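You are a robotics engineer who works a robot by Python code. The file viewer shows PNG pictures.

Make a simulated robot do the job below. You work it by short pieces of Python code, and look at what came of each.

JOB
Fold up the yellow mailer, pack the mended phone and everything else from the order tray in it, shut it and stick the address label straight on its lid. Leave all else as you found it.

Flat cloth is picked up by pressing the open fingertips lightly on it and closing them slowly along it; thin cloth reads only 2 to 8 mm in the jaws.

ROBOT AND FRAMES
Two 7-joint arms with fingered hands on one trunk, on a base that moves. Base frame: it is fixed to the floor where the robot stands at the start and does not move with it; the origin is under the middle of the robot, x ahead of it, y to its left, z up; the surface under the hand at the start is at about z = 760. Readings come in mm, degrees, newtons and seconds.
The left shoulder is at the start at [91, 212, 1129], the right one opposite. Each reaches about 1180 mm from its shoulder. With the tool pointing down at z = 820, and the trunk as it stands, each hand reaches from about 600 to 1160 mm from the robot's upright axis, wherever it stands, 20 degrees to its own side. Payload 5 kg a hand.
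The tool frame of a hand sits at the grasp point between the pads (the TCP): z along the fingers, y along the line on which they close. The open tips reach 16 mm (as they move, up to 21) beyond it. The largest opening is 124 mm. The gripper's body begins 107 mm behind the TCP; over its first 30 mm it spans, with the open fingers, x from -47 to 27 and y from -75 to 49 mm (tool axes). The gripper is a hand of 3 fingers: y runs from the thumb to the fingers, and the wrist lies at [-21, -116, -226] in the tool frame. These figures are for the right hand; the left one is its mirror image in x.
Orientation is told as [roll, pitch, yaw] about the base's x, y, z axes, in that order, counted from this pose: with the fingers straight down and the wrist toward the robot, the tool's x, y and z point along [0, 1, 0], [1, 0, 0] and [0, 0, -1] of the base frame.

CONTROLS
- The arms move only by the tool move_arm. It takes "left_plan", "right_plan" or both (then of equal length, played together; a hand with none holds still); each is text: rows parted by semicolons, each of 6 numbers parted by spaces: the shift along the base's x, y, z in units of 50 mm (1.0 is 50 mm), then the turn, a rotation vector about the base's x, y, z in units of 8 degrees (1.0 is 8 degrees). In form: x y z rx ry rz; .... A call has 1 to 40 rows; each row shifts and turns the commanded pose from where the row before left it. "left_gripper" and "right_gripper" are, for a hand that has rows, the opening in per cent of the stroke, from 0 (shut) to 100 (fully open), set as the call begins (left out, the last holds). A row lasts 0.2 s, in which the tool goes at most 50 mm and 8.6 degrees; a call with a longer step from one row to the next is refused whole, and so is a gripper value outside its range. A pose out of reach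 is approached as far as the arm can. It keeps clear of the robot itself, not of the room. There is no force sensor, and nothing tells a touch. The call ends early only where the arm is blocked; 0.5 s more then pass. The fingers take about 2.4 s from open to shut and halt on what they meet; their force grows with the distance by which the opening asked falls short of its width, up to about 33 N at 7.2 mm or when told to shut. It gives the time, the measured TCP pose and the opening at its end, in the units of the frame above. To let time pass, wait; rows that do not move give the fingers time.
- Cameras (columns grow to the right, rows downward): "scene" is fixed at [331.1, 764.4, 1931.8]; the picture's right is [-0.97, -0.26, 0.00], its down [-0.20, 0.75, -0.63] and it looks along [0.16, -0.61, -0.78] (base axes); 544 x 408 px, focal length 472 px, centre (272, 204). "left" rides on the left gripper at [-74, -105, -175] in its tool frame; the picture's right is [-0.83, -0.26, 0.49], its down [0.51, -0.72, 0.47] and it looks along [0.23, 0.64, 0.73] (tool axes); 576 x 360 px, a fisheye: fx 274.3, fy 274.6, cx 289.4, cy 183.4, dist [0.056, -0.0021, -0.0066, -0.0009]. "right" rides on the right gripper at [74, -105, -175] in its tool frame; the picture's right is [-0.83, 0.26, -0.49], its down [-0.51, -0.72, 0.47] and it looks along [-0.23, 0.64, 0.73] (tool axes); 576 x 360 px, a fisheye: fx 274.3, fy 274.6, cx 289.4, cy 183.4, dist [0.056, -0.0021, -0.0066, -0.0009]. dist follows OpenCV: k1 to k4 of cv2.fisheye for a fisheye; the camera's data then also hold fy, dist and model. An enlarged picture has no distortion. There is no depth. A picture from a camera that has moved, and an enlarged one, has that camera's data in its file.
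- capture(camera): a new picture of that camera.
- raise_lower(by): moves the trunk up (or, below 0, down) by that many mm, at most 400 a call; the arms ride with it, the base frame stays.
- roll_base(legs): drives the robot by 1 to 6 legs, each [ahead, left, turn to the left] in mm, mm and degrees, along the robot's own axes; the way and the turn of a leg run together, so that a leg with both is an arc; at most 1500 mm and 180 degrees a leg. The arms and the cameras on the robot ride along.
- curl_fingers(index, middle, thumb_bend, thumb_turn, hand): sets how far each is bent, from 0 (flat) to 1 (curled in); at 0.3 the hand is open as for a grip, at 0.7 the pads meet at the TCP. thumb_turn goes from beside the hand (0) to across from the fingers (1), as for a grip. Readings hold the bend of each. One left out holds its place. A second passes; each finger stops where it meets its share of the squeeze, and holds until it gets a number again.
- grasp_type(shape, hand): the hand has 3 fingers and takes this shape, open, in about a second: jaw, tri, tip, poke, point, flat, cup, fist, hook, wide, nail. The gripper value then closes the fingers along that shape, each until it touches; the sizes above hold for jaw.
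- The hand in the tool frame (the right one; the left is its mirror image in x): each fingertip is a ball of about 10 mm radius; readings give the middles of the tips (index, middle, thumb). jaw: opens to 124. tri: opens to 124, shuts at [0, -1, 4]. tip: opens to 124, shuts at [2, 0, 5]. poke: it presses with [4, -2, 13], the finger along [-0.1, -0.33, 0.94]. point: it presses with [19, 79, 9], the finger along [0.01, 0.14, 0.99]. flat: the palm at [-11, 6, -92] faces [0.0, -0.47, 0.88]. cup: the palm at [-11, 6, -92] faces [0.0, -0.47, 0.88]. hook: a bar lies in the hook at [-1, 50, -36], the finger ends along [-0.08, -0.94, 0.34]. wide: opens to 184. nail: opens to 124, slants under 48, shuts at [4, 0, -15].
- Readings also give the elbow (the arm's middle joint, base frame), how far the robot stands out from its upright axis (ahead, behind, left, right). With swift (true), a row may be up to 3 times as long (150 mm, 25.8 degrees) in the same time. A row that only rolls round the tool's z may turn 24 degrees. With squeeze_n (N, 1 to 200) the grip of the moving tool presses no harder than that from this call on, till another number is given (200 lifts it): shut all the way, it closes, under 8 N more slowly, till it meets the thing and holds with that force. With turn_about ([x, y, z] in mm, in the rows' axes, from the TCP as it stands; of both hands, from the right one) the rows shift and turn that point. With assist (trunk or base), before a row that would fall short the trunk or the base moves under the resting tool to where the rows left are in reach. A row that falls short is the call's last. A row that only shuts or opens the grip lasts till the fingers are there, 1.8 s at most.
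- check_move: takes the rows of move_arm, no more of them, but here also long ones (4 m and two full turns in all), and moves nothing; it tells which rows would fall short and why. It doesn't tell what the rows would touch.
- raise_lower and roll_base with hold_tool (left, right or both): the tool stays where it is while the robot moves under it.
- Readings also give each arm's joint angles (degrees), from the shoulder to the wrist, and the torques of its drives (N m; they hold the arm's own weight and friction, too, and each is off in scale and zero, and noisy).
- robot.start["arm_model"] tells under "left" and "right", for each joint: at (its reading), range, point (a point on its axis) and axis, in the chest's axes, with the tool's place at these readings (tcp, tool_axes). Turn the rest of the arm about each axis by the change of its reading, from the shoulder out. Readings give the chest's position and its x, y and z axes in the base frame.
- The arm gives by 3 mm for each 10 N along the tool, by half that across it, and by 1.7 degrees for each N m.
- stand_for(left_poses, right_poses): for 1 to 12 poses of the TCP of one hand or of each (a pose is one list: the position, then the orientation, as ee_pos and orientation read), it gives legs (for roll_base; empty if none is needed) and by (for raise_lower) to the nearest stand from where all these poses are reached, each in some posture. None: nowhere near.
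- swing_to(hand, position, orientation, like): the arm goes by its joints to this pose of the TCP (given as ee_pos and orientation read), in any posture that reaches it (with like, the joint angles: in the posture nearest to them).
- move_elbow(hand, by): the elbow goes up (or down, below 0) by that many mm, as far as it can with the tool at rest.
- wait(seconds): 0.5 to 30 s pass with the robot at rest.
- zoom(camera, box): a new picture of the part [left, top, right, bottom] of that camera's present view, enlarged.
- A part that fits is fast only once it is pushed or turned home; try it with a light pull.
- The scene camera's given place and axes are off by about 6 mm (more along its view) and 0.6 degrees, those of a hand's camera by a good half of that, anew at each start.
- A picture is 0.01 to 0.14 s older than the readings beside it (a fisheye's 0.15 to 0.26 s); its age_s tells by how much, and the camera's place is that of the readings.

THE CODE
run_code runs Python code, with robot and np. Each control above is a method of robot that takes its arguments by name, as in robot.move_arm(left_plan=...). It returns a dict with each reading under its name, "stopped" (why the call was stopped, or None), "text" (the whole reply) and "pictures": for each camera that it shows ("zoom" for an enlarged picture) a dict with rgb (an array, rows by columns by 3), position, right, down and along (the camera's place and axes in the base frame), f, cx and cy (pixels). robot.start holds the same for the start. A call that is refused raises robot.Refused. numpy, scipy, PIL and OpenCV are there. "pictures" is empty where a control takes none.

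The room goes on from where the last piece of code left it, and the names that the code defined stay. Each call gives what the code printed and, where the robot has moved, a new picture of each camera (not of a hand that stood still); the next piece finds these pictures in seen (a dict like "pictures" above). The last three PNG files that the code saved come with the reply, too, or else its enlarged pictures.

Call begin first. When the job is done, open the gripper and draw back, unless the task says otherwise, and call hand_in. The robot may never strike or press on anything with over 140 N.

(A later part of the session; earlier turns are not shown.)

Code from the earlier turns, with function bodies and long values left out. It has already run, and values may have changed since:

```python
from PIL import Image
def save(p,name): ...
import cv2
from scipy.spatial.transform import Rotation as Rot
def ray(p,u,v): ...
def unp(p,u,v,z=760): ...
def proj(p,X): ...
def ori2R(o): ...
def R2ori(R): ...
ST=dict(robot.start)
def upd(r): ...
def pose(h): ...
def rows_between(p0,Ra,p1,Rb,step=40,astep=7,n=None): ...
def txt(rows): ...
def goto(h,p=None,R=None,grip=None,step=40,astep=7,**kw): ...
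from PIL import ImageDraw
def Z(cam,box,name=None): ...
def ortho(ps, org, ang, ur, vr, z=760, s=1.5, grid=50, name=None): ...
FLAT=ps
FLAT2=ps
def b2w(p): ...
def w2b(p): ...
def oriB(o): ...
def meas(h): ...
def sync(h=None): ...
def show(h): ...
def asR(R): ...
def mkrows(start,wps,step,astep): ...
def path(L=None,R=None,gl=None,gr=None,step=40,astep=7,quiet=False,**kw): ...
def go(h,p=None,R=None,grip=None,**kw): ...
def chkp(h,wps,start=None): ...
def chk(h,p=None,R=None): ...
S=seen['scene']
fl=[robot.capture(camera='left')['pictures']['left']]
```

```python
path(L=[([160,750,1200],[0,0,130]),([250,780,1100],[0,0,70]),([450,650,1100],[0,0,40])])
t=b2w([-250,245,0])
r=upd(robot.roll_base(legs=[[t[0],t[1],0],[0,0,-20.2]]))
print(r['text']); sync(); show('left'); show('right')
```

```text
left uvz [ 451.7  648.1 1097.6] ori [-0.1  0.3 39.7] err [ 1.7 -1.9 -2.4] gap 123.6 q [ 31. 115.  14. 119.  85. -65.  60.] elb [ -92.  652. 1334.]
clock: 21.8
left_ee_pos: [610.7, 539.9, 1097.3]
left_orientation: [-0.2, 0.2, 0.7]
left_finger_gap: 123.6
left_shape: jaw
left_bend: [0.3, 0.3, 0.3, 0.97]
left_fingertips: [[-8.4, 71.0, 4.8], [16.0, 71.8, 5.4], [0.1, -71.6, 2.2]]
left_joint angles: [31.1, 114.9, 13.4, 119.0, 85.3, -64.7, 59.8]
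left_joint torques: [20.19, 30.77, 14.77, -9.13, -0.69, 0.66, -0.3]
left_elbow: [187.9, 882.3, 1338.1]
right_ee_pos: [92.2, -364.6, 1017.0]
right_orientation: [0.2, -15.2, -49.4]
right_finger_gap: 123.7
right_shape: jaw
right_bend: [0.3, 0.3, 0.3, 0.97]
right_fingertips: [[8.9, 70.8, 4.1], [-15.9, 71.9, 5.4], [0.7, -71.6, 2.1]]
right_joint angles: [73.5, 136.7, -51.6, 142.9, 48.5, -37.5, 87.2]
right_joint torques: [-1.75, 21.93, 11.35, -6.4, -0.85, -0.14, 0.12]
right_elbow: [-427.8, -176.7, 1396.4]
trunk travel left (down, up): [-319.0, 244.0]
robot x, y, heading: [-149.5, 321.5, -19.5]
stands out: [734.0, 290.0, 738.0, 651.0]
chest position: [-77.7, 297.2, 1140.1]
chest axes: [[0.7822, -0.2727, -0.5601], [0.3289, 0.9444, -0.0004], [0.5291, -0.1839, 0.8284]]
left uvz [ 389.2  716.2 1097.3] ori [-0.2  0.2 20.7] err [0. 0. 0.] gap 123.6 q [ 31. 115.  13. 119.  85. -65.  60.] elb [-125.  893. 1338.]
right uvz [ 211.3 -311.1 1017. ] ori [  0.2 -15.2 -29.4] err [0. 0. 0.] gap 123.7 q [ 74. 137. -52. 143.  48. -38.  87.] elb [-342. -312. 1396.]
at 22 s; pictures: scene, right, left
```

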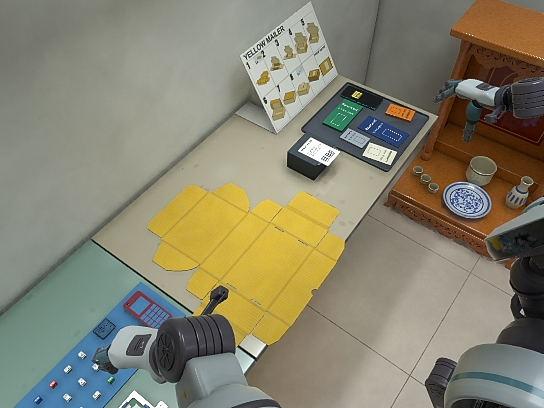

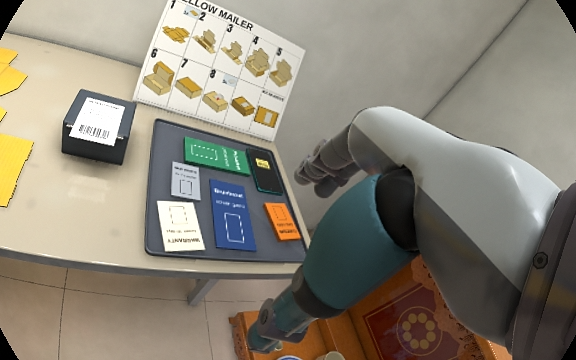

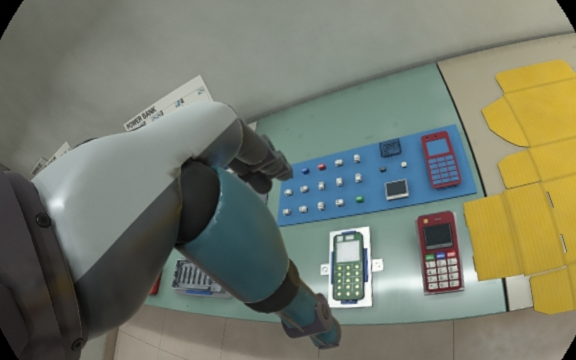

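```python
T1=Z('right',[135,105,315,275],'a.png')
T2=Z('right',[45,75,145,175])
T3=Z('right',[215,30,305,140])
Image.fromarray(np.hstack([T2['rgb'],T3['rgb']])).save('b.png')
TS=[Z('scene',[295,75,425,175]),Z('scene',[275,120,355,185])]
ortho(TS[0],(0,0),-20,(320,740),(-680,-250),z=775,s=2,name='c.png');
```

```text
at 22 s; pictures: a.png, b.png, c.png
```

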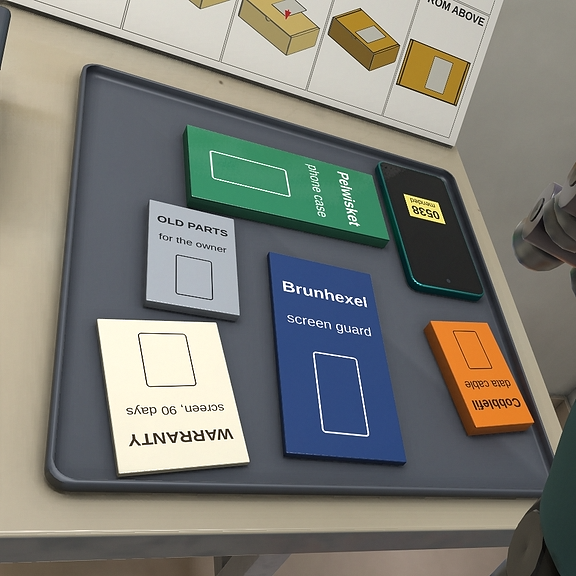

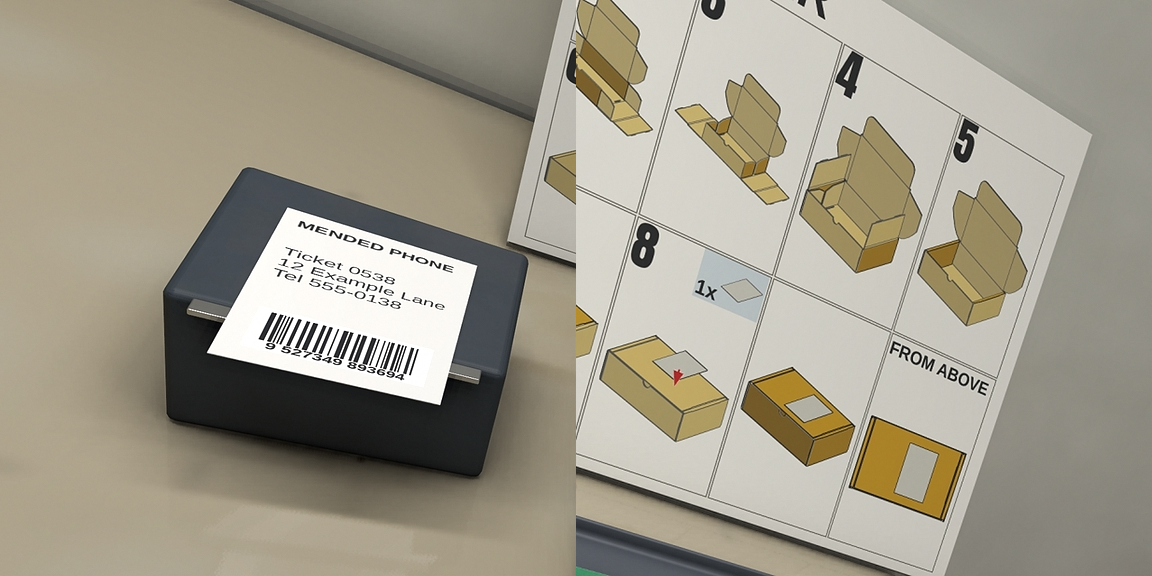

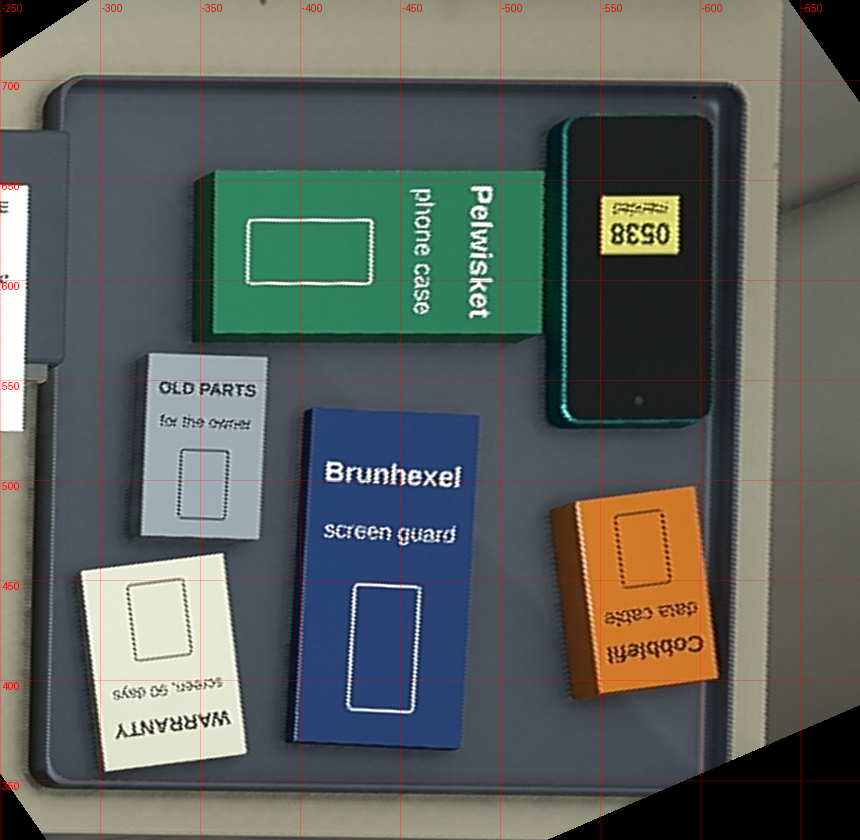

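```python
print(chk('right',[450,0,1000],[0,0,0]),chk('left',[450,480,1000],[0,0,0]))
path(L=[([450,480,1000],[0,0,0])],R=[([450,0,1000],[0,0,0])])
FK={}
for b in [0,0.1,0.2,0.3,0.4,0.5,0.6,0.7,0.8,0.9,1.0]:
    r=upd(robot.curl_fingers(index=b,middle=b,thumb_bend=0.0,thumb_turn=0.97,hand='right'))
    print(b,r['right_bend'],r['right_fingertips'][:2])
    FK[b]=r['right_fingertips'][:2]
upd(robot.curl_fingers(index=0,middle=0,hand='right'))
TK={}
for b in [0,0.1,0.2,0.3,0.4,0.5,0.6,0.7,0.8,0.9,1.0]:
    r=upd(robot.curl_fingers(thumb_bend=b,hand='right'))
    print(b,r['right_bend'],r['right_fingertips'][2]); TK[b]=r['right_fingertips'][2]
for t in [0,0.25,0.5,0.75,1]:
  for b in [0,0.3,0.6]:
    r=upd(robot.curl_fingers(thumb_bend=b,thumb_turn=t,hand='right'))
    print(t,b,r['right_bend'],r['right_fingertips'][2])
```

```text
every row is in reach every row is in reach
left uvz [ 455.2  481.9 1003.3] ori [-0.2  0.1 -0. ] err [5.2 1.9 3.3] gap 123.6 q [  1. 134.  33. 122.  78. -46.  73.] elb [  51.  800. 1401.]
right uvz [ 451.1   -1.7 1000. ] ori [ 0.  -0.1 -0. ] err [ 1.1 -1.7 -0. ] gap 123.7 q [  6. 133.  26. 123.  78. -43.  72.] elb [  36. -293. 1412.]
0 [0.06, 0.0, 0.09, 0.92] [[15.0, 109.2, -18.8], [-15.0, 131.2, -23.9]]
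0.1 [0.09, 0.1, 0.02, 0.92] [[12.5, 103.7, -14.4], [-14.9, 113.0, -8.8]]
0.2 [0.2, 0.2, 0.0, 0.92] [[10.1, 89.8, -4.4], [-16.1, 94.0, 0.7]]
0.3 [0.3, 0.3, 0.0, 0.92] [[8.5, 71.0, 3.5], [-16.0, 72.0, 4.8]]
0.4 [0.35, 0.4, 0.0, 0.92] [[8.6, 64.8, 4.3], [-15.1, 56.1, 4.3]]
0.5 [0.5, 0.5, 0.0, 0.92] [[9.3, 40.6, 5.2], [-15.4, 41.0, 5.2]]
0.6 [0.6, 0.6, 0.0, 0.92] [[9.3, 24.9, 5.0], [-15.3, 25.9, 5.3]]
0.7 [0.69, 0.7, 0.0, 0.92] [[9.2, 10.1, 5.0], [-14.7, 9.9, 5.7]]
0.8 [0.77, 0.79, 0.0, 0.92] [[8.1, -7.8, -8.1], [-14.4, -10.0, -17.1]]
0.9 [0.84, 0.89, 0.0, 0.92] [[6.9, -19.7, -29.9], [-12.3, -17.2, -45.8]]
1.0 [0.93, 1.0, 0.0, 0.92] [[7.7, -18.5, -53.2], [-11.8, -8.7, -69.5]]
0 [0.3, 0.36, 0.0, 0.92] [7.4, -97.6, -9.2]
0.1 [0.06, 0.15, 0.17, 0.96] [6.6, -92.4, -6.1]
0.2 [0.0, 0.01, 0.28, 0.95] [5.5, -83.5, -1.0]
0.3 [0.0, 0.0, 0.3, 0.95] [6.6, -73.4, 2.3]
0.4 [0.0, 0.0, 0.32, 1.0] [4.4, -67.7, 3.0]
0.5 [0.0, 0.0, 0.32, 1.0] [3.1, -62.9, 3.5]
0.6 [0.0, 0.0, 0.32, 1.0] [1.7, -48.5, 7.1]
0.7 [0.0, 0.0, 0.32, 1.0] [2.4, -25.1, 8.2]
0.8 [0.0, 0.0, 0.17, 1.0] [3.8, -10.8, 5.8]
0.9 [0.0, 0.0, 0.33, 0.93] [6.6, -0.3, 3.9]
1.0 [0.0, 0.0, 0.95, 0.74] [16.0, 31.0, -19.3]
0 0 [0.0, 0.0, 0.33, 0.2] [121.5, -47.0, -62.3]
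0 0.3 [0.0, 0.0, 0.34, 0.04] [134.0, -34.1, -98.3]
0 0.6 [0.0, 0.0, 0.35, 0.13] [124.4, -0.7, -86.3]
0.25 0 [0.0, 0.0, 0.0, 0.27] [117.9, -78.1, -72.3]
0.25 0.3 [0.0, 0.0, 0.29, 0.24] [118.6, -53.9, -58.4]
0.25 0.6 [0.0, 0.0, 0.44, 0.25] [105.8, -12.9, -46.4]
0.5 0 [0.0, 0.0, 0.04, 0.47] [92.0, -89.5, -42.2]
0.5 0.3 [0.0, 0.0, 0.32, 0.52] [89.3, -67.4, -25.3]
0.5 0.6 [0.0, 0.0, 0.32, 0.48] [85.7, -46.6, -16.9]
0.75 0 [0.0, 0.0, 0.09, 0.67] [56.3, -94.4, -16.7]
0.75 0.3 [0.0, 0.0, 0.3, 0.74] [46.9, -75.2, -3.5]
0.75 0.6 [0.0, 0.0, 0.32, 0.83] [43.1, -51.1, 2.4]
1 0 [0.0, 0.0, 0.04, 0.96] [3.9, -96.8, -9.2]
1 0.3 [0.0, 0.0, 0.31, 0.99] [1.3, -72.6, 1.5]
1 0.6 [0.0, 0.0, 0.32, 1.0] [-3.8, -47.7, 5.5]
at 68 s; pictures: scene, right, left
```

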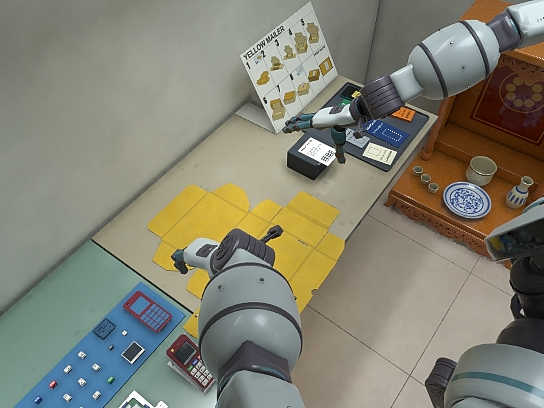

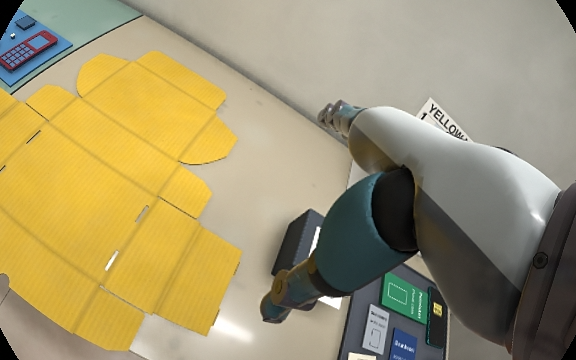

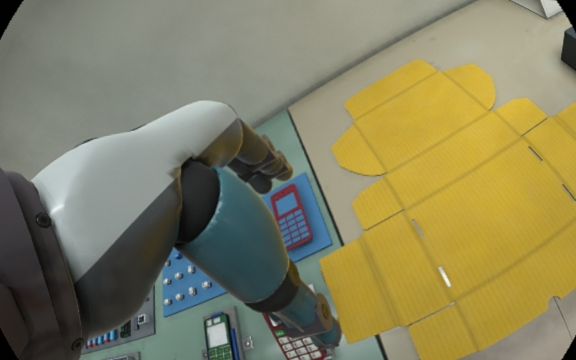

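```python
upd(robot.grasp_type(shape='jaw',hand='right'))
xax=np.array([-400,831,932.]);xax/=np.linalg.norm(xax)
yax=np.array([1.,0,0]); yax-=xax*(yax@xax); yax/=np.linalg.norm(yax)
Rv=np.stack([xax,yax,np.cross(xax,yax)],1)
print(R2ori(Rv),chk('right',[450,0,1000],Rv))
go('right',[450,0,1000],Rv); upd(robot.wait(seconds=1))
def toolview(h,p,s=2.2,x=0,yr=(-170,150),zr=(-260,40),label=''):
    P,R=pose(h)
    H=int((zr[1]-zr[0])*s);W=int((yr[1]-yr[0])*s)
    Zz,Y=np.meshgrid(zr[0]+(np.arange(H)+.5)/s,yr[0]+(np.arange(W)+.5)/s,indexing='ij')
    X=P+Y[...,None]*R[:,1]+Zz[...,None]*R[:,2]+x*R[:,0]
    uv=proj(p,X.reshape(-1,3)).reshape(H,W,2).astype(np.float32)
    I=Image.fromarray(cv2.remap(p['rgb'],uv[...,0]-.5,uv[...,1]-.5,cv2.INTER_CUBIC)); d=ImageDraw.Draw(I,'RGBA')
    for z in range(-260,41,20):
        if zr[0]<=z<=zr[1]: d.line([0,(z-zr[0])*s,W,(z-zr[0])*s],fill=(255,0,0,50 if z else 150)); d.text((0,(z-zr[0])*s),str(z),fill=(255,0,0,255))
    for y in range(-160,151,20):
        if yr[0]<=y<=yr[1]: d.line([(y-yr[0])*s,0,(y-yr[0])*s,H],fill=(255,0,0,50 if y else 150)); d.text(((y-yr[0])*s,0),str(y),fill=(255,0,0,255))
    for t in ST[h+'_fingertips']:
        a,b=(t[1]-yr[0])*s,(t[2]-zr[0])*s; d.ellipse([a-2,b-2,a+2,b+2],fill=(0,255,0,255))
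    d.text((30,15),label,fill=(0,0,255,255))
    return np.array(I)
def zoomat(cam,pb,half,name=None,pic=None):
    pic=pic or (S if cam=='scene' else robot.capture(camera=cam)['pictures'][cam])
    c=proj(pic,b2w(pb))[0]; H,W=pic['rgb'].shape[:2]
    hw,hh=(half,half*0.75) if cam=='scene' else (half,half)
    cx=min(max(c[0],hw),W-hw); cy=min(max(c[1],hh),H-hh)
    return Z(cam,[int(cx-hw),int(cy-hh),int(cx+hw),int(cy+hh)],name)
def grip(h,g,n=1,**kw):
    return upd(robot.move_arm(**{h+'_plan':txt([np.zeros(6)]*n),h+'_gripper':g},**kw))
ims=[]
def snap(label):
    P,R=meas('right'); p=zoomat('scene',P-100*R[:,2]-10*R[:,1],85)
    print(label,ST['right_fingertips'],ST['right_finger_gap'],ST['right_bend'])
    ims.append(toolview('right',p,s=1.8,label=label))
snap('jaw open')
grip('right',0,8); snap('jaw shut')
upd(robot.grasp_type(shape='nail',hand='right')); grip('right',35,8); snap('nail 35')
grip('right',0,8); snap('nail 0')
upd(robot.grasp_type(shape='poke',hand='right')); upd(robot.wait(seconds=1)); snap('poke')
upd(robot.grasp_type(shape='point',hand='right')); upd(robot.wait(seconds=1)); snap('point')
Image.fromarray(np.vstack([np.hstack(ims[:3]),np.hstack(ims[3:])])).save('a.png')
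```

```text
[ 46.9 -13.2  12. ] every row is in reach
right uvz [ 450.8    1.1 1000.2] ori [ 46.8 -13.5  12.1] err [0.8 1.1 0.2] gap 123.7 q [-22. 102.  50. 114. 140. -22.  -2.] elb [ -37. -422. 1178.]
jaw open [[8.2, 70.6, 4.0], [-15.7, 71.5, 6.5], [0.0, -73.1, 2.1]] 123.7 [0.3, 0.3, 0.3, 0.97]
jaw shut [[7.7, 5.4, 4.6], [-15.0, 2.3, 3.3], [-0.6, -4.7, 2.0]] 0.0 [0.71, 0.72, 0.73, 1.0]
nail 35 [[4.0, 30.9, -14.8], [-13.2, -4.5, -56.7], [3.0, -31.9, -16.0]] 43.0 [0.67, 0.93, 0.48, 1.0]
nail 0 [[7.4, 5.2, -14.9], [-12.3, -2.6, -67.7], [1.9, -8.8, -17.5]] 0.0 [0.76, 0.99, 0.55, 1.0]
poke [[4.7, 0.4, 4.2], [-13.2, -3.5, -57.2], [8.1, -4.4, -50.6]] 0.0 [0.7, 0.93, 1.0, 1.0]
point [[19.6, 77.8, 0.5], [-14.3, -9.4, -69.3], [22.8, 36.4, -32.4]] 0.0 [0.28, 1.0, 1.0, 0.87]
at 91 s; pictures: scene, right, a.png
```

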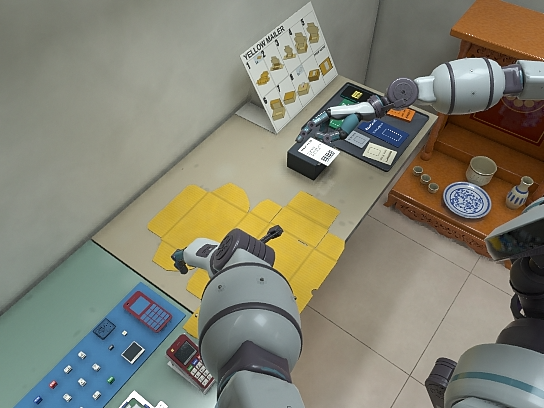

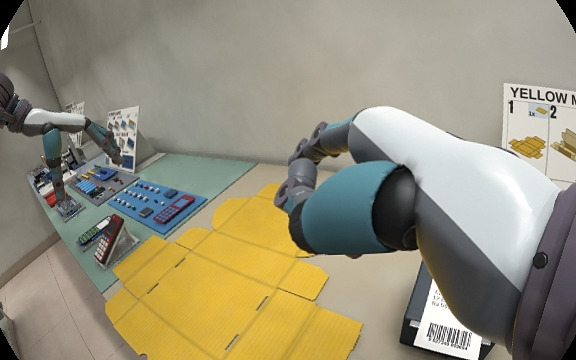

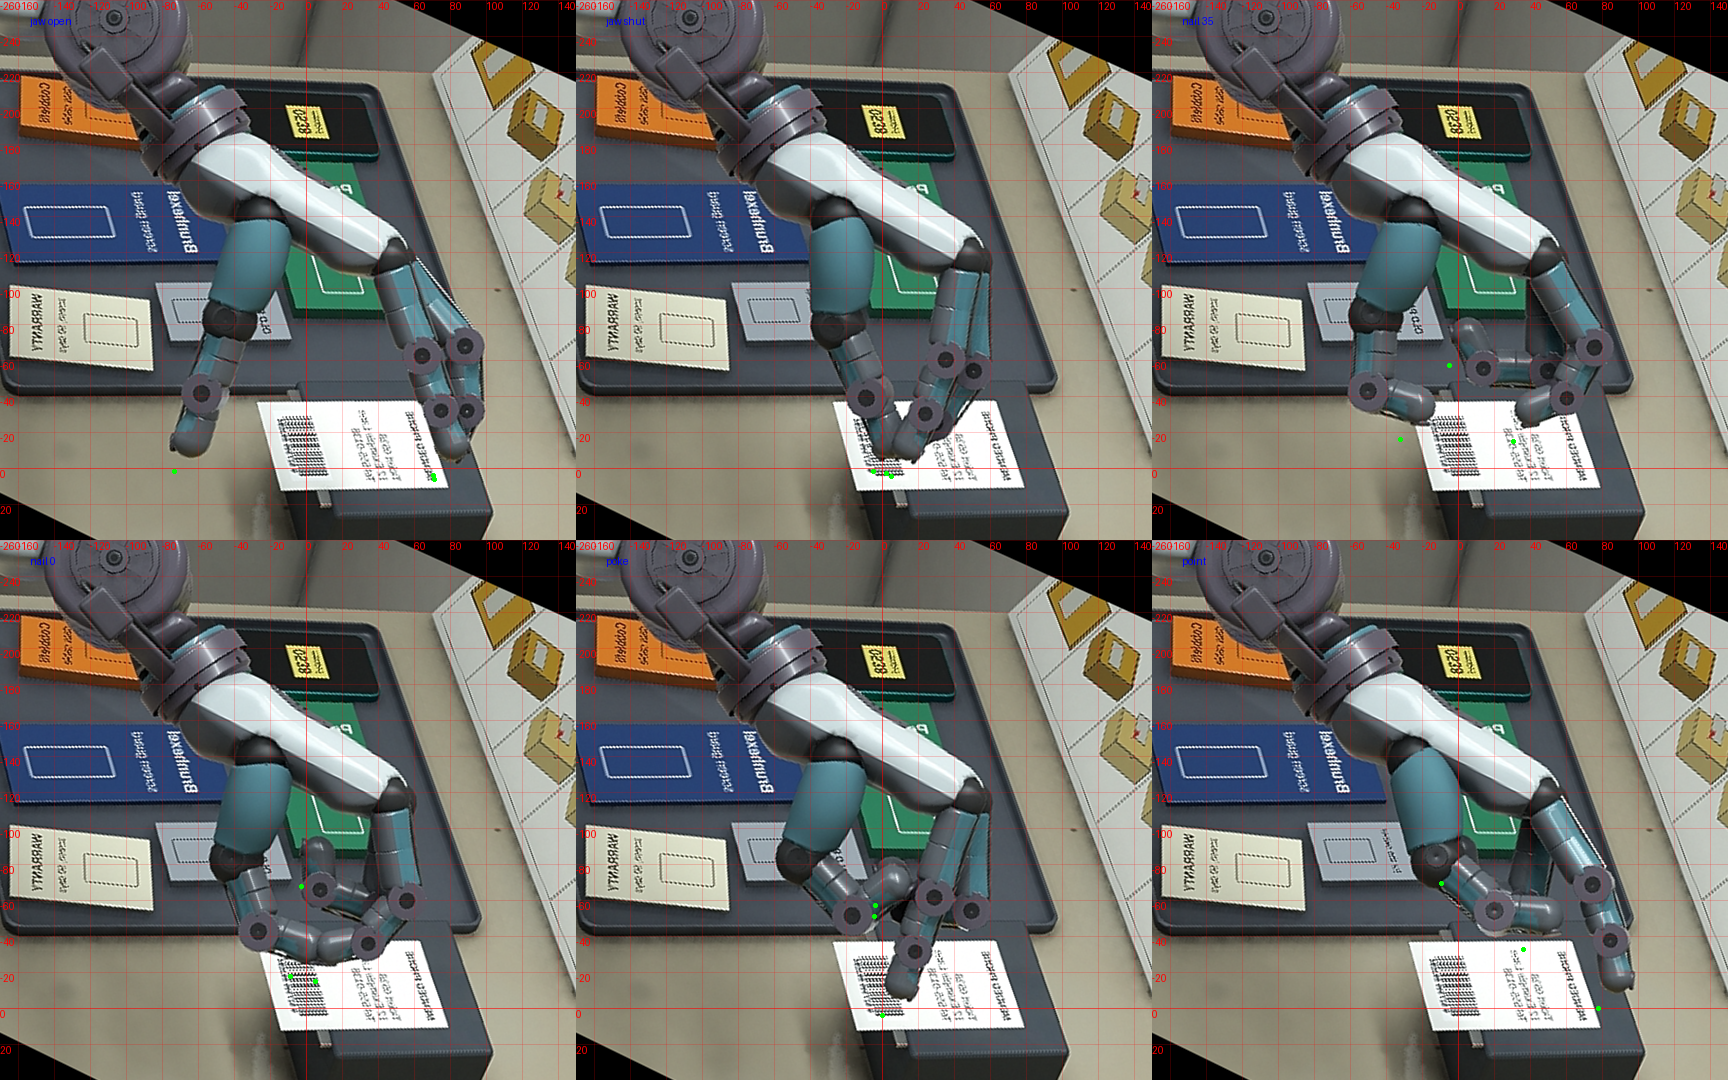

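```python
upd(robot.grasp_type(shape='jaw',hand='right')); grip('right',100,3)
VIEWS=[]
def take(cam,pts=((473,245,762),(720,245,762),(473,30,762),(473,450,762)),half=75):
    upd(robot.wait(seconds=0.6))
    pic=robot.capture(camera=cam)['pictures'][cam]; P,R=pose(cam)
    out=[]
    for q in pts:
        c=proj(pic,b2w(q))[0]
        if 20<c[0]<556 and 10<c[1]<350: out.append(zoomat(cam,q,half,pic=pic))
    VIEWS.append(dict(cam=cam,P=P,R=R,pic=pic,z=out)); return pic
go('left',[400,620,1050],[0,0,0])
th=[]
for p,o in [([450,0,1000],[40,-10,10]),([450,50,950],[0,0,10]),([400,150,1000],[0,0,-25]),([560,0,930],[10,0,45]),([350,100,900],[0,-25,-10])]:
    c=chk('right',p,o)
    if not c.startswith('every'): print(p,o,c); continue
    go('right',p,o); th.append(take('right')['rgb'][::2,::2])
go('right',[400,-130,1050],[0,0,0])
for p,o in [([450,490,1000],[-40,-10,-10]),([450,440,950],[0,0,-10]),([400,340,1000],[0,0,25]),([560,490,960],[-10,0,-45]),([350,390,920],[0,-25,10])]:
    c=chk('left',p,o)
    if not c.startswith('every'): print(p,o,c); continue
    go('left',p,o); th.append(take('left')['rgb'][::2,::2])
while len(th)<10: th.append(th[0]*0)
Image.fromarray(np.vstack([np.hstack(th[:5]),np.hstack(th[5:])])).save('a.png')
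```

```text
left uvz [ 400.4  620.3 1051.7] ori [-0.2  0.1 -0. ] err [0.4 0.3 1.7] gap 123.6 q [ 19. 116.  22. 123.  86. -54.  50.] elb [ -79.  891. 1334.]
right uvz [ 451.4    0.3 1000.3] ori [ 39.9 -10.1   9.9] err [1.4 0.3 0.3] gap 116.9 q [ -9. 105.  37. 117. 121. -21.  20.] elb [ -29. -414. 1215.]
right uvz [451.4  50.3 950.8] ori [-0.   0.1 10.1] err [1.4 0.3 0.8] gap 116.9 q [ -1. 138.  27. 123.  72. -36.  74.] elb [  82. -268. 1408.]
right uvz [ 400.3  152.3 1000. ] ori [ -0.2  -0.2 -25.1] err [ 0.3  2.3 -0. ] gap 116.9 q [-14. 144.  57. 127.  77. -79. 113.] elb [ 163. -210. 1383.]
right uvz [561.5  -2.1 931.7] ori [ 9.7  0.1 45.3] err [ 1.5 -2.1  1.7] gap 116.9 q [-38. 124.  67.  91. 121. -48. -18.] elb [ 137. -334. 1204.]
[350, 100, 900] [0, -25, -10] right hand would fall short: row 7, 8 (row 7: joint 4 at its end (1 is at the shoulder); short by 7.0 mm and 2.0 degrees; the last pose is in reach with the trunk moved by 100.0 mm; with assist the robot looks for a place from which the rows are in reach)
right uvz [ 401.2 -127.7 1049.6] ori [-0.1  0.  -0.1] err [ 1.2  2.3 -0.4] gap 116.9 q [ -6. 101.  56. 123.  79. -71.  46.] elb [ -56. -424. 1203.]
left uvz [450.9 489.  998.1] ori [-40.3 -10.1  -9.9] err [ 0.9 -1.  -1.9] gap 123.6 q [-13. 108.  40. 117. 120. -19.  21.] elb [ -22.  916. 1224.]
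left uvz [449.3 440.6 949. ] ori [ -0.3  -0.4 -10. ] err [-0.7  0.6 -1. ] gap 123.6 q [ -5. 138.  32. 123.  70. -38.  75.] elb [  89.  774. 1396.]
left uvz [399.3 338.6 999.5] ori [ 0.1 -0.2 25.1] err [-0.7 -1.4 -0.5] gap 123.6 q [-16. 147.  59. 126.  78. -79. 114.] elb [ 164.  704. 1387.]
left uvz [559.2 489.4 962.4] ori [-10.2   0.  -45.1] err [-0.8 -0.6  2.4] gap 123.6 q [-38. 127.  70.  90. 120. -51. -16.] elb [ 135.  832. 1211.]
[350, 390, 920] [0, -25, 10] left hand would fall short: row 7, 8 (row 7: joint 4 at its end (1 is at the shoulder); short by 3.0 mm and 1.0 degrees; the last pose is in reach with the trunk moved by 100.0 mm; with assist the robot looks for a place from which the rows are in reach)
at 127 s; pictures: scene, right, left, a.png
```

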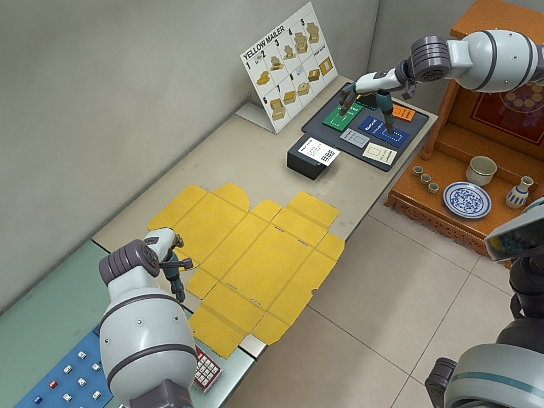

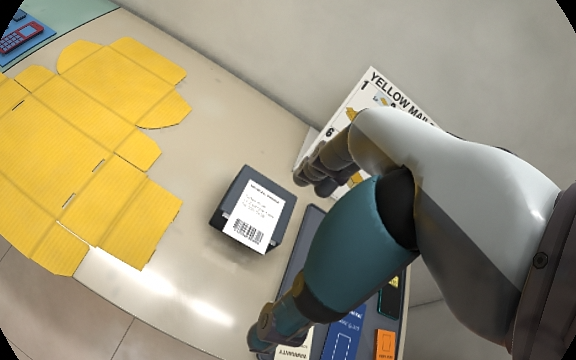

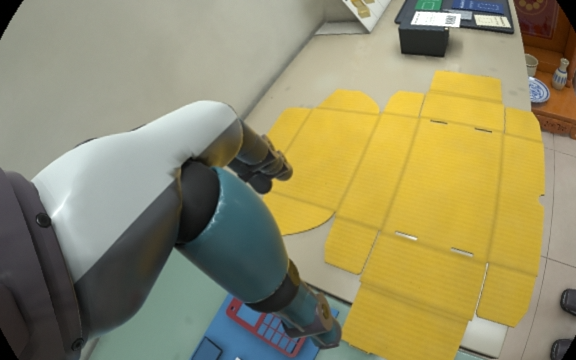

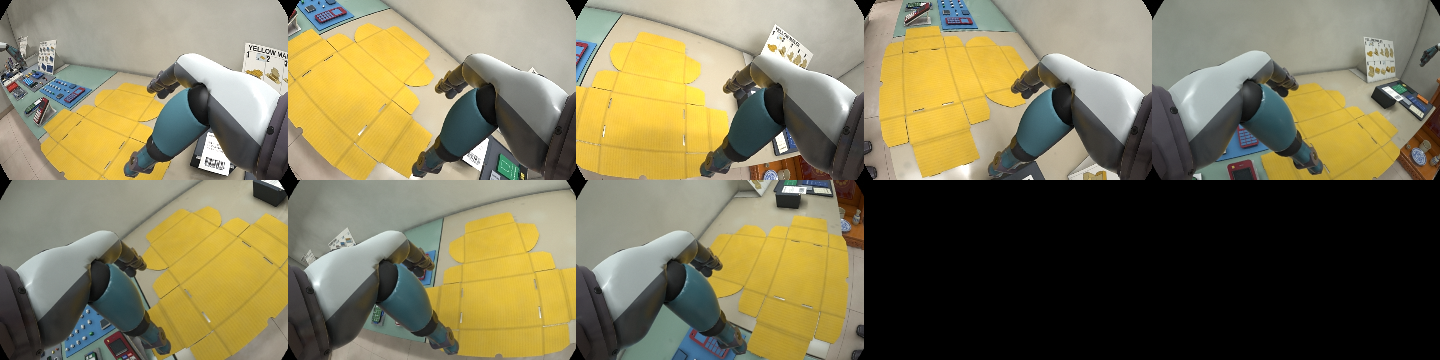

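```python
from scipy.optimize import least_squares
def yel(im):
    f=im.astype(np.float32); return np.clip(((f[...,0]+f[...,1])/2-f[...,2])/((f[...,0]+f[...,1])/2+10)*2-0.3,0,1)
feat=np.array([(855,345),(855,140),(758,428),(758,58),(700,428),(700,58),(785,356),(785,131),(634,360),(634,127),(613,442),(613,46),(558,441),(558,47),(547,533),(548,-45),(398,533),(399,-44),(516,363),(516,125),(431,363),(431,125),(392,448),(392,41),(320,245),(330,443),(330,47)],float)
s=2.0
def patch(p,c,h,z=761):
    return ortho(p,(0,0),-20,(c[0]-h,c[0]+h),(c[1]-h,c[1]+h),z=z,s=s,grid=0)
SREF=FLAT[0]
OBS=[]
for j,c in enumerate(feat):
    ref=patch(FLAT2+FLAT,c,22); T=yel(ref)
    o=np.array(SREF['position']); d=b2w([c[0],c[1],761])-o; OBS.append(('scene',-1,j,o,d/np.linalg.norm(d)))
    for i,V in enumerate(VIEWS):
        im=patch([V['pic']]+V['z'],c,50)
        res=cv2.matchTemplate(yel(im),T,cv2.TM_CCOEFF_NORMED); _,m,_,l=cv2.minMaxLoc(res)
        if m<0.9 or min(l)<1 or max(l)>res.shape[0]-2: continue
        x,y=l
        sub=lambda a,b,c_: 0.5*(a-c_)/(a-2*b+c_+1e-9)
        xs=x+sub(res[y,x-1],res[y,x],res[y,x+1]); ys=y+sub(res[y-1,x],res[y,x],res[y+1,x])
        q=np.array([c[0]+28-ys/s,c[1]+28-xs/s,761])
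        o=np.array(V['pic']['position']); d=b2w(q)-o; OBS.append((V['cam'],i,j,o,d/np.linalg.norm(d)))
print(len(OBS))
ci={'scene':0,'left':1,'right':2}
def resid(x,full=False):
    C=x[:18].reshape(3,6); Pn=x[18:].reshape(-1,3); out=[]
    for cam,i,j,o,d in OBS:
        c=C[ci[cam]]; Rt=np.eye(3) if i<0 else VIEWS[i]['R']
        o2=o+Rt@c[:3]; d2=Rot.from_rotvec(Rt@c[3:],degrees=True).apply(d)
        v=Pn[j]-o2; out.append(v-d2*(v@d2))
    out=np.array(out)
    if full: return out
    zz=Pn[:,2]-Pn[:,2].mean()
    return np.r_[out.ravel()/0.8,C[0,:3]/7,C[0,3:]/0.6,C[1:,:3].ravel()/3.5,C[1:,3:].ravel()/0.35,zz/2]
x0=np.r_[np.zeros(18),np.array([b2w([a,b,761]) for a,b in feat]).ravel()]
sol=least_squares(resid,x0,loss='soft_l1')
e=np.linalg.norm(resid(sol.x,True),axis=1); print('res',np.median(e),np.percentile(e,90),e.max())
CAL=sol.x[:18].reshape(3,6); print(CAL.round(2).tolist())
Pn=np.array([w2b(p) for p in sol.x[18:].reshape(-1,3)]); print(np.c_[feat,Pn,[sum(o[2]==j for o in OBS) for j in range(len(feat))]])
for i in range(len(VIEWS)): print(i,np.median([e[k] for k,o in enumerate(OBS) if o[1]==i]))
```

```text
189
res 0.5704323609080421 1.184553560362707 25.070072713489566
[[2.96, 3.22, 0.04, 0.74, 0.11, -0.53], [4.78, 2.13, 0.84, 0.07, 0.45, -0.31], [-0.14, 2.28, 2.88, 0.04, 0.1, -0.25]]
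[[855.  345.  838.1 359.4 760.5   7. ]
 [855.  140.  834.9 157.3 760.4   7. ]
 [758.  428.  743.7 442.1 760.7   6. ]
 [758.   58.  738.6  76.5 759.5   9. ]
 [700.  428.  686.  442.  761.    7. ]
 [700.   58.  680.7  77.3 760.    8. ]
 [785.  356.  769.9 370.3 760.1   7. ]
 [785.  131.  765.6 148.3 759.9   8. ]
 [634.  360.  620.3 375.9 760.2   8. ]
 [634.  127.  616.6 145.1 759.9   9. ]
 [613.  442.  600.4 457.4 760.8   8. ]
 [613.   46.  594.5  66.8 761.3   9. ]
 [558.  441.  546.  456.5 760.7   8. ]
 [558.   47.  540.1  67.3 760.4   8. ]
 [547.  533.  536.1 547.3 760.6   7. ]
 [548.  -45.  529.1 -22.6 760.6   6. ]
 [398.  533.  387.9 547.3 761.8   5. ]
 [399.  -44.  381.7 -21.3 760.8   7. ]
 [516.  363.  503.2 379.7 760.9   5. ]
 [516.  125.  499.8 144.7 760.7   6. ]
 [431.  363.  418.7 380.5 760.9   5. ]
 [431.  125.  415.8 145.2 760.9   6. ]
 [392.  448.  381.2 464.9 761.1   6. ]
 [392.   41.  376.   62.6 760.7   7. ]
 [320.  245.  307.2 264.3 760.8   8. ]
 [330.  443.  319.6 459.5 761.4   7. ]
 [330.   47.  315.4  68.6 760.8   5. ]]
0 0.7341774141058393
1 0.8124323395765698
2 0.9716951414082113
3 0.45401845134356494
4 0.39576220817613905
5 0.6523981895907858
6 0.5086404058187958
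7 0.28652266646395286
at 127 s; pictures: none, as the robot has not moved
```

```python
def fix(p,cam,Rt=None):
    if p.get('fixed'): return p
    c=CAL[ci[cam]]
    if Rt is None: Rt=np.eye(3) if cam=='scene' else pose(cam)[1]
    Q=Rot.from_rotvec(Rt@c[3:],degrees=True).as_matrix()
    q=dict(p); q['position']=np.array(p['position'])+Rt@c[:3]
    for k in('right','down','along'): q[k]=Q@np.array(p[k])
    q['fixed']=True; q['cam']=cam; return q
def Z(cam,box,name=None):
    r=robot.zoom(camera=cam,box=[int(b) for b in box])
    if 'left_ee_pos' in r: upd(r)
    p=fix(r['pictures']['zoom'],cam)
    if name: save(p,name)
    return p
def cap(cam):
    r=robot.capture(camera=cam)
    if 'left_ee_pos' in r: upd(r)
    return fix(r['pictures'][cam],cam)
print(robot.capture(camera='left').keys())
S=fix(robot.start['pictures']['scene'],'scene')
def zoomat(cam,pb,half,name=None,pic=None):
    pic=pic or (S if cam=='scene' else cap(cam))
    c=proj(pic,b2w(pb))[0]; H,W=pic['rgb'].shape[:2]
    hw,hh=(half,half*0.75) if cam=='scene' else (half,half)
    cx=min(max(c[0],hw),W-hw); cy=min(max(c[1],hh),H-hh)
    return Z(cam,[int(cx-hw),int(cy-hh),int(cx+hw),int(cy+hh)],name)
ANG=-20.7; RB=Rot.from_euler('z',ANG,degrees=True).as_matrix(); upd(robot.wait(seconds=0.5)); sync()
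def orth(ps,ur,vr,z=761,s=2,grid=20,name=None): return ortho(ps,(0,0),ANG,ur,vr,z=z,s=s,grid=grid,name=name)
FL=[fix(p,'scene') for p in FLAT2+FLAT]
V=VIEWS[2]; VR=[fix(p,'right',V['R']) for p in [V['pic']]+V['z']]
orth(FL,(280,860),(-50,620),s=2,name='a.png')
zoomat('left',(450,540,762),45,'b.png');
```

```text
dict_keys(['stopped', 'text', 'taken', 'pictures'])
at 132 s; pictures: scene, a.png, b.png
```

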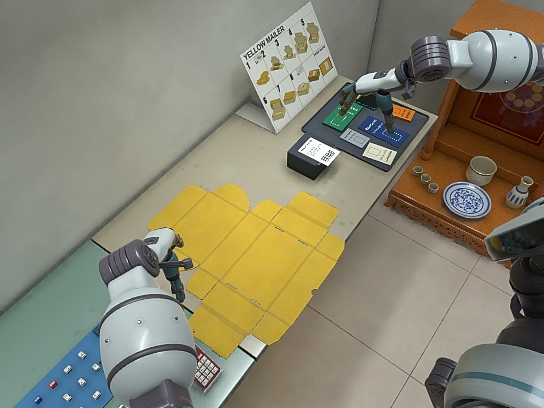

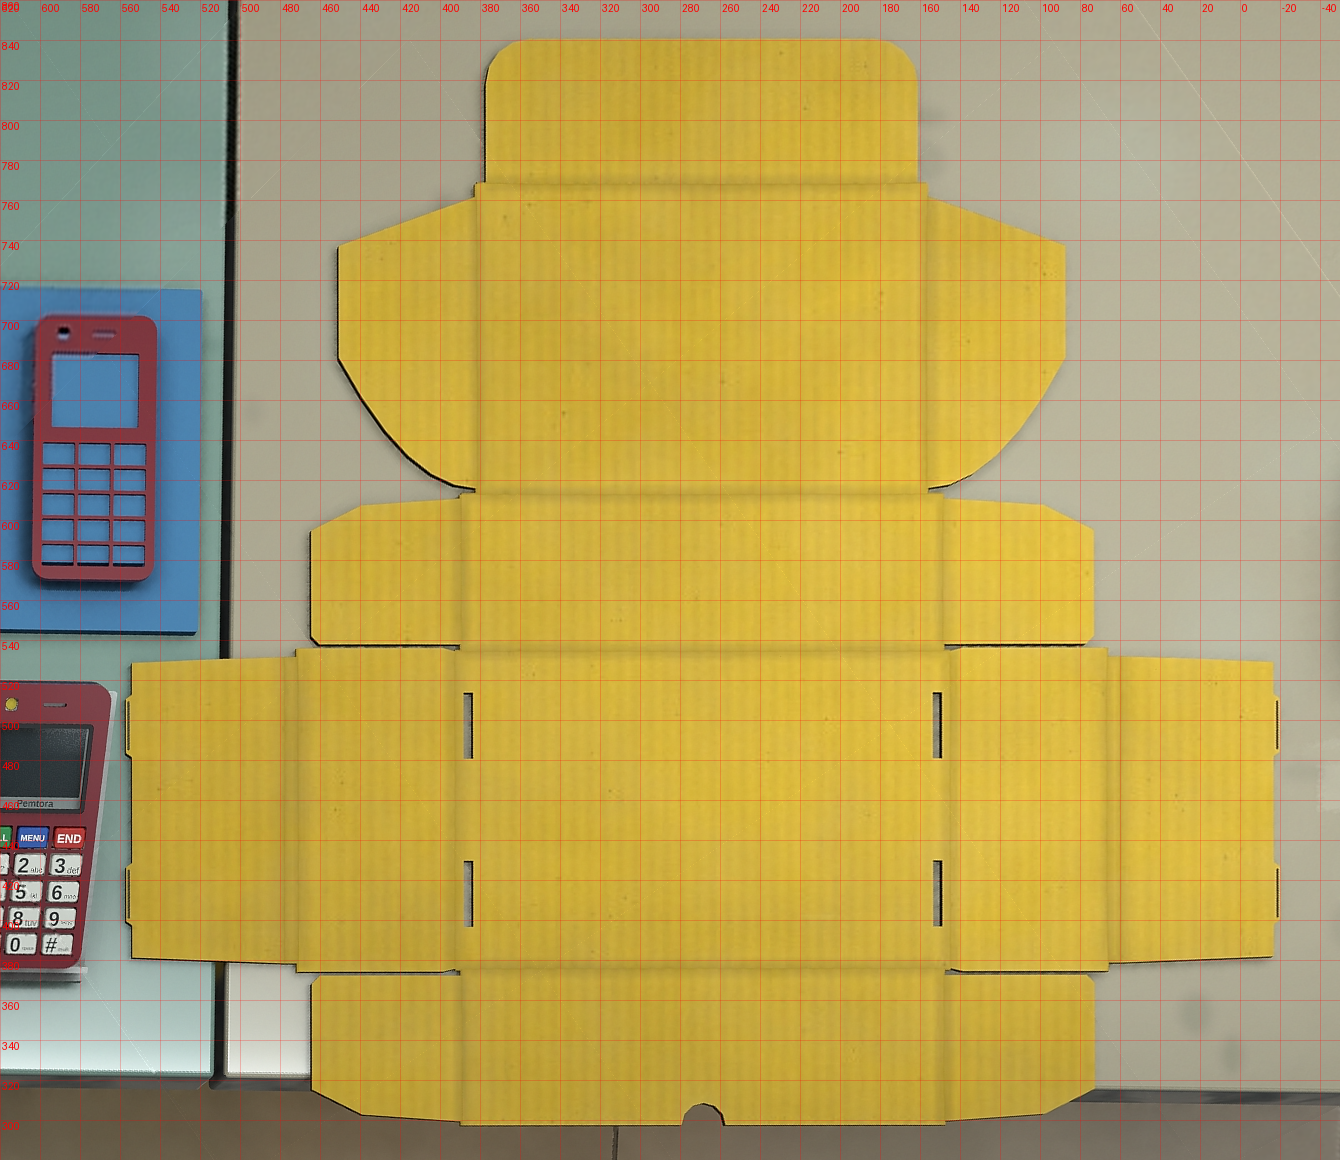

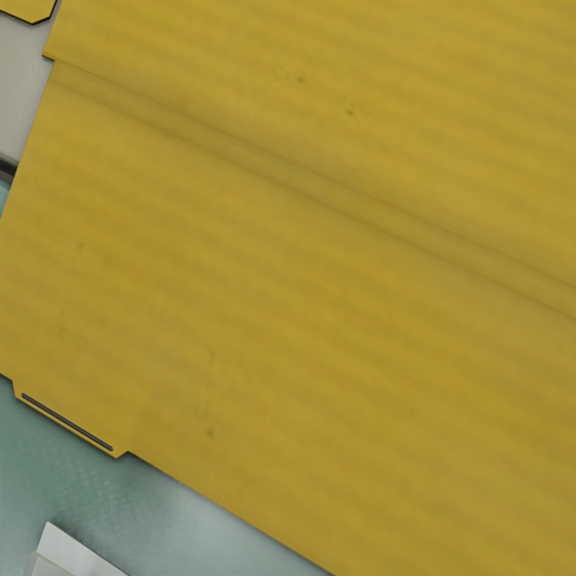

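```python
def tips(h):
    P,R=meas(h); return P+np.array(ST[h+'_fingertips'])@R.T
def W(t=0.5): return upd(robot.wait(seconds=t))
print(chk('left',[490,330,820],[0,0,-60]),chk('left',[490,330,770],[0,0,-60]))
go('left',[490,330,850],[0,0,-60],grip=0); grip('left',0,6)
go('left',[490,330,785]); W(); show('left'); print(tips('left'))
for z in np.arange(781,771,-1.5):
    go('left',[490,330,z],quiet=True); W()
    print(z,meas('left')[0],tips('left')[:,2],np.array(ST['left_joint torques']))
    if meas('left')[0][2]-z>1.8: break
```

```text
every row is in reach every row is in reach
left uvz [487.2 328.3 850.8] ori [  0.1  -0.1 -60. ] err [-2.8 -1.7  0.8] gap 82.3 q [-40. 137.  63. 105. 100. -35.  -5.] elb [ 185.  776. 1210.]
left uvz [488.  327.5 785.2] ori [ -0.2  -0.3 -60.1] err [-2.  -2.5  0.2] gap 0.2 q [-44. 138.  60. 104.  96. -30.  -4.] elb [ 197.  766. 1181.]
left uvz [488.1 327.4 785. ] ori [ -0.1  -0.4 -60.1] err [-1.9 -2.6  0. ] gap 0.2 q [-44. 138.  60. 104.  96. -30.  -4.] elb [ 200.  762. 1180.]
[[483.5 318.5 780.5]
 [501.8 332.  781.3]
 [485.  333.5 781.8]]
781.0 [487.2 328.3 781.1] [776.6 778.4 780. ] [33.4 -1.2 15.8 -4.1  0.9  1.1 -0.3]
779.5 [487.  328.  780.2] [775.7 777.5 779.1] [33.7 -0.8 16.2 -4.   0.9  1.1 -0.2]
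778.0 [488.6 328.4 779.3] [774.8 776.6 778.2] [33.2 -2.7 15.9 -3.9  0.9  0.9 -0.2]
776.5 [488.6 328.3 779.1] [774.6 776.4 778. ] [32.8 -2.5 14.5 -4.1  0.7  0.6 -0.4]
at 144 s; pictures: scene, left
```

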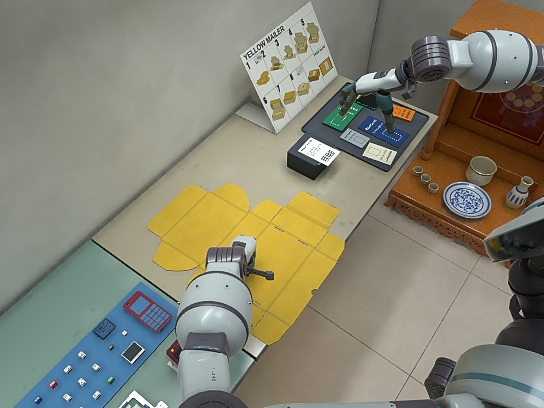

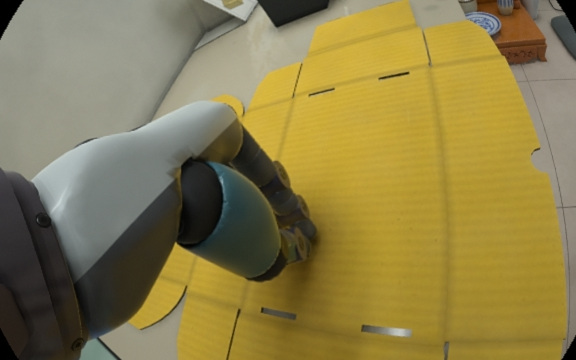

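```python
for z in (775,773.5):
    go('left',[490,330,z],quiet=True); W()
    print(z,meas('left')[0],tips('left')[:,2],np.array(ST['left_joint torques']))
zoomat('left',(486,325,765),50,'a.png')
for o in ([0,-45,0],[0,-60,0],[0,-60,20],[0,-75,20],[0,-90,20]):
    print(o,chkp('right',[([330,100,950],[0,-20,0]),([280,220,790],o)]))
```

```text
775 [488.7 327.9 779. ] [774.5 776.3 777.9] [30.5 -1.  13.3 -4.8  0.7  0.2 -0.4]
773.5 [489.  328.6 778.1] [772.5 775.4 777. ] [29.7 -1.6 12.8 -4.2  0.2  0.1 -0.5]
[0, -45, 0] right hand would fall short: row 4, 5, 6, 7, 8, 9, 10, 11 (row 4: joint 4 at its end (1 is at the shoulder); short by 4.0 mm and 0.0 degrees; another posture of the arm reaches the last pose; with assist the robot looks for a place from which the rows are in reach)
[0, -60, 0] right hand would fall short: row 4, 5, 6, 7, 8, 9, 10, 11 (row 4: joint 4 at its end (1 is at the shoulder); short by 4.0 mm and 0.0 degrees; another posture of the arm reaches the last pose; with assist the robot looks for a place from which the rows are in reach)
[0, -60, 20] right hand would fall short: row 4, 5, 6, 7, 8, 9, 10, 11, 12 (row 4: joint 4 at its end (1 is at the shoulder); short by 4.0 mm and 0.0 degrees; another posture of the arm reaches the last pose; with assist the robot looks for a place from which the rows are in reach)
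[0, -75, 20] right hand would fall short: row 4, 5, 6, 7, 8, 9, 10, 11, 12, 13, 14 (row 4: joint 4 at its end (1 is at the shoulder); short by 4.0 mm and 0.0 degrees; another posture of the arm reaches the last pose; with assist the robot looks for a place from which the rows are in reach)
[0, -90, 20] right hand would fall short: row 4, 5, 6, 7, 8, 9, 10, 11, 12, 13, 14, 15, 16 (row 4: joint 4 at its end (1 is at the shoulder); short by 4.0 mm and 0.0 degrees; another posture of the arm reaches the last pose; with assist the robot looks for a place from which the rows are in reach)
at 150 s; pictures: scene, a.png
```

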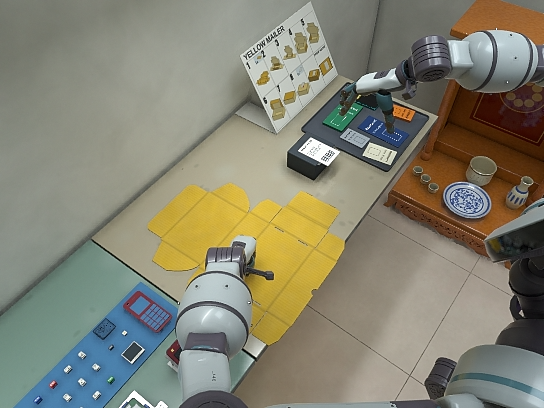

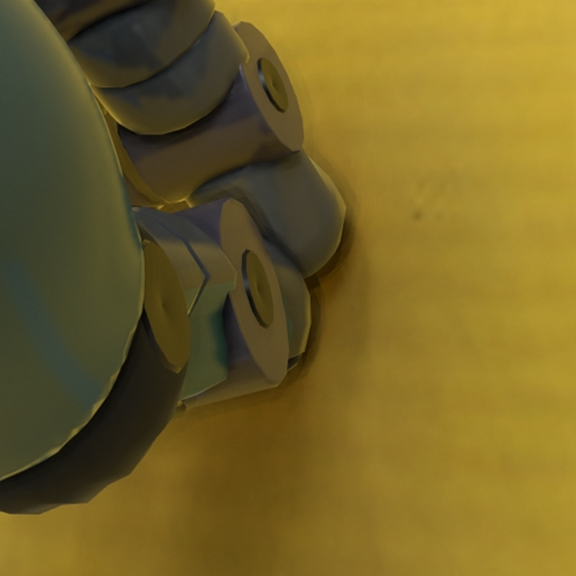

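```python
AM=robot.start['arm_model']
def chest():
    return w2b(ST['chest position']), RB.T@np.array(ST['chest axes']).T
def fk(h,q,ch=None):
    m=AM[h]; cp,cR=ch or chest()
    Rr=np.eye(3); t=np.zeros(3); pts=[]; axs=[]
    for i in range(7):
        p=np.array(m['point'][i]); a=np.array(m['axis'][i]); a=a/np.linalg.norm(a)
        pts.append(cp+cR@(Rr@p+t)); axs.append(cR@Rr@a)
        Q=Rot.from_rotvec(a*np.radians(q[i]-m['at'][i])).as_matrix()
        t=t+Rr@(p-Q@p); Rr=Rr@Q
    return cp+cR@(Rr@np.array(m['tcp'])+t), cR@Rr@np.array(m['tool_axes']).T, np.array(pts), np.array(axs)
for h in('left','right'):
    P,R,pts,_=fk(h,ST[h+'_joint angles']); print(P,R2ori(R),meas(h)[0],R2ori(meas(h)[1])); print(pts)
go('left',[490,330,830])
r=upd(robot.roll_base(legs=[[-130,15,-1]],hold_tool='left')); W(); sync(); show('left'); show('right')
print(ST['robot x, y, heading'],w2b(list(ST['robot x, y, heading'][:2])+[0]))
for o in ([0,-45,0],[0,-60,0],[0,-60,20],[0,-75,20],[0,-90,20]):
    print(o,chkp('right',[([300,100,950],[0,-20,0]),([280,220,790],o)]))
```

```text
[488.7 327.2 778.6] [ -0.3  -0.4 -60. ] [489.  328.6 778.1] [ -0.2  -0.4 -60. ]
[[-166.   377.9 1124.3]
 [-168.1  461.7 1124.3]
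 [ -64.4  558.9 1144.4]
 [ 201.4  762.8 1178. ]
 [ 301.6  672.1 1123.3]
 [ 449.4  440.  1003.2]
 [ 465.9  411.   959.5]]
[ 400.5 -124.2 1050.6] [-0.2 -0.1  0.7] [ 401.4 -123.5 1049.1] [-0.2  0.   0.7]
[[-159.4  122.1 1124.3]
 [-157.3   38.5 1124.3]
 [-135.8 -102.1 1143.3]
 [ -51.8 -423.8 1197.8]
 [  71.5 -352.6 1229.1]
 [ 284.6 -146.4 1276. ]
 [ 317.7 -146.  1232.1]]
left uvz [489.2 328.2 830.8] ori [ -0.2  -0.3 -60.1] err [-0.8 -1.8  0.8] gap 0.2 q [-41. 138.  62. 105. 100. -33.  -5.] elb [ 193.  770. 1199.]
left uvz [490.9 328.4 832. ] ori [  0.1  -0.1 -60.1] err [0. 0. 0.] gap 0.2 q [-48. 146.  70.  81. 114. -40. -24.] elb [ 118.  715. 1163.]
right uvz [ 266.7 -121.9 1049.2] ori [-0.2 -0.  -0.3] err [0. 0. 0.] gap 116.9 q [ -8. 101.  60. 123.  80. -72.  45.] elb [-190. -412. 1196.]
[-266.0, 379.3, -20.3] [-382.9  260.8    0. ]
[0, -45, 0] every row is in reach
[0, -60, 0] right hand would fall short: row 11 (row 11: joint 1, 2 at its end (1 is at the shoulder); short by 5.0 mm and 1.0 degrees; another posture of the arm reaches the last pose; with assist the robot looks for a place from which the rows are in reach)
[0, -60, 20] every row is in reach
[0, -75, 20] every row is in reach
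[0, -90, 20] right hand would fall short: row 16 (row 16: joint 1, 2 at its end (1 is at the shoulder); short by 11.0 mm and 4.0 degrees; another posture of the arm reaches the last pose; with assist the robot looks for a place from which the rows are in reach)
at 159 s; pictures: scene, right, left
```

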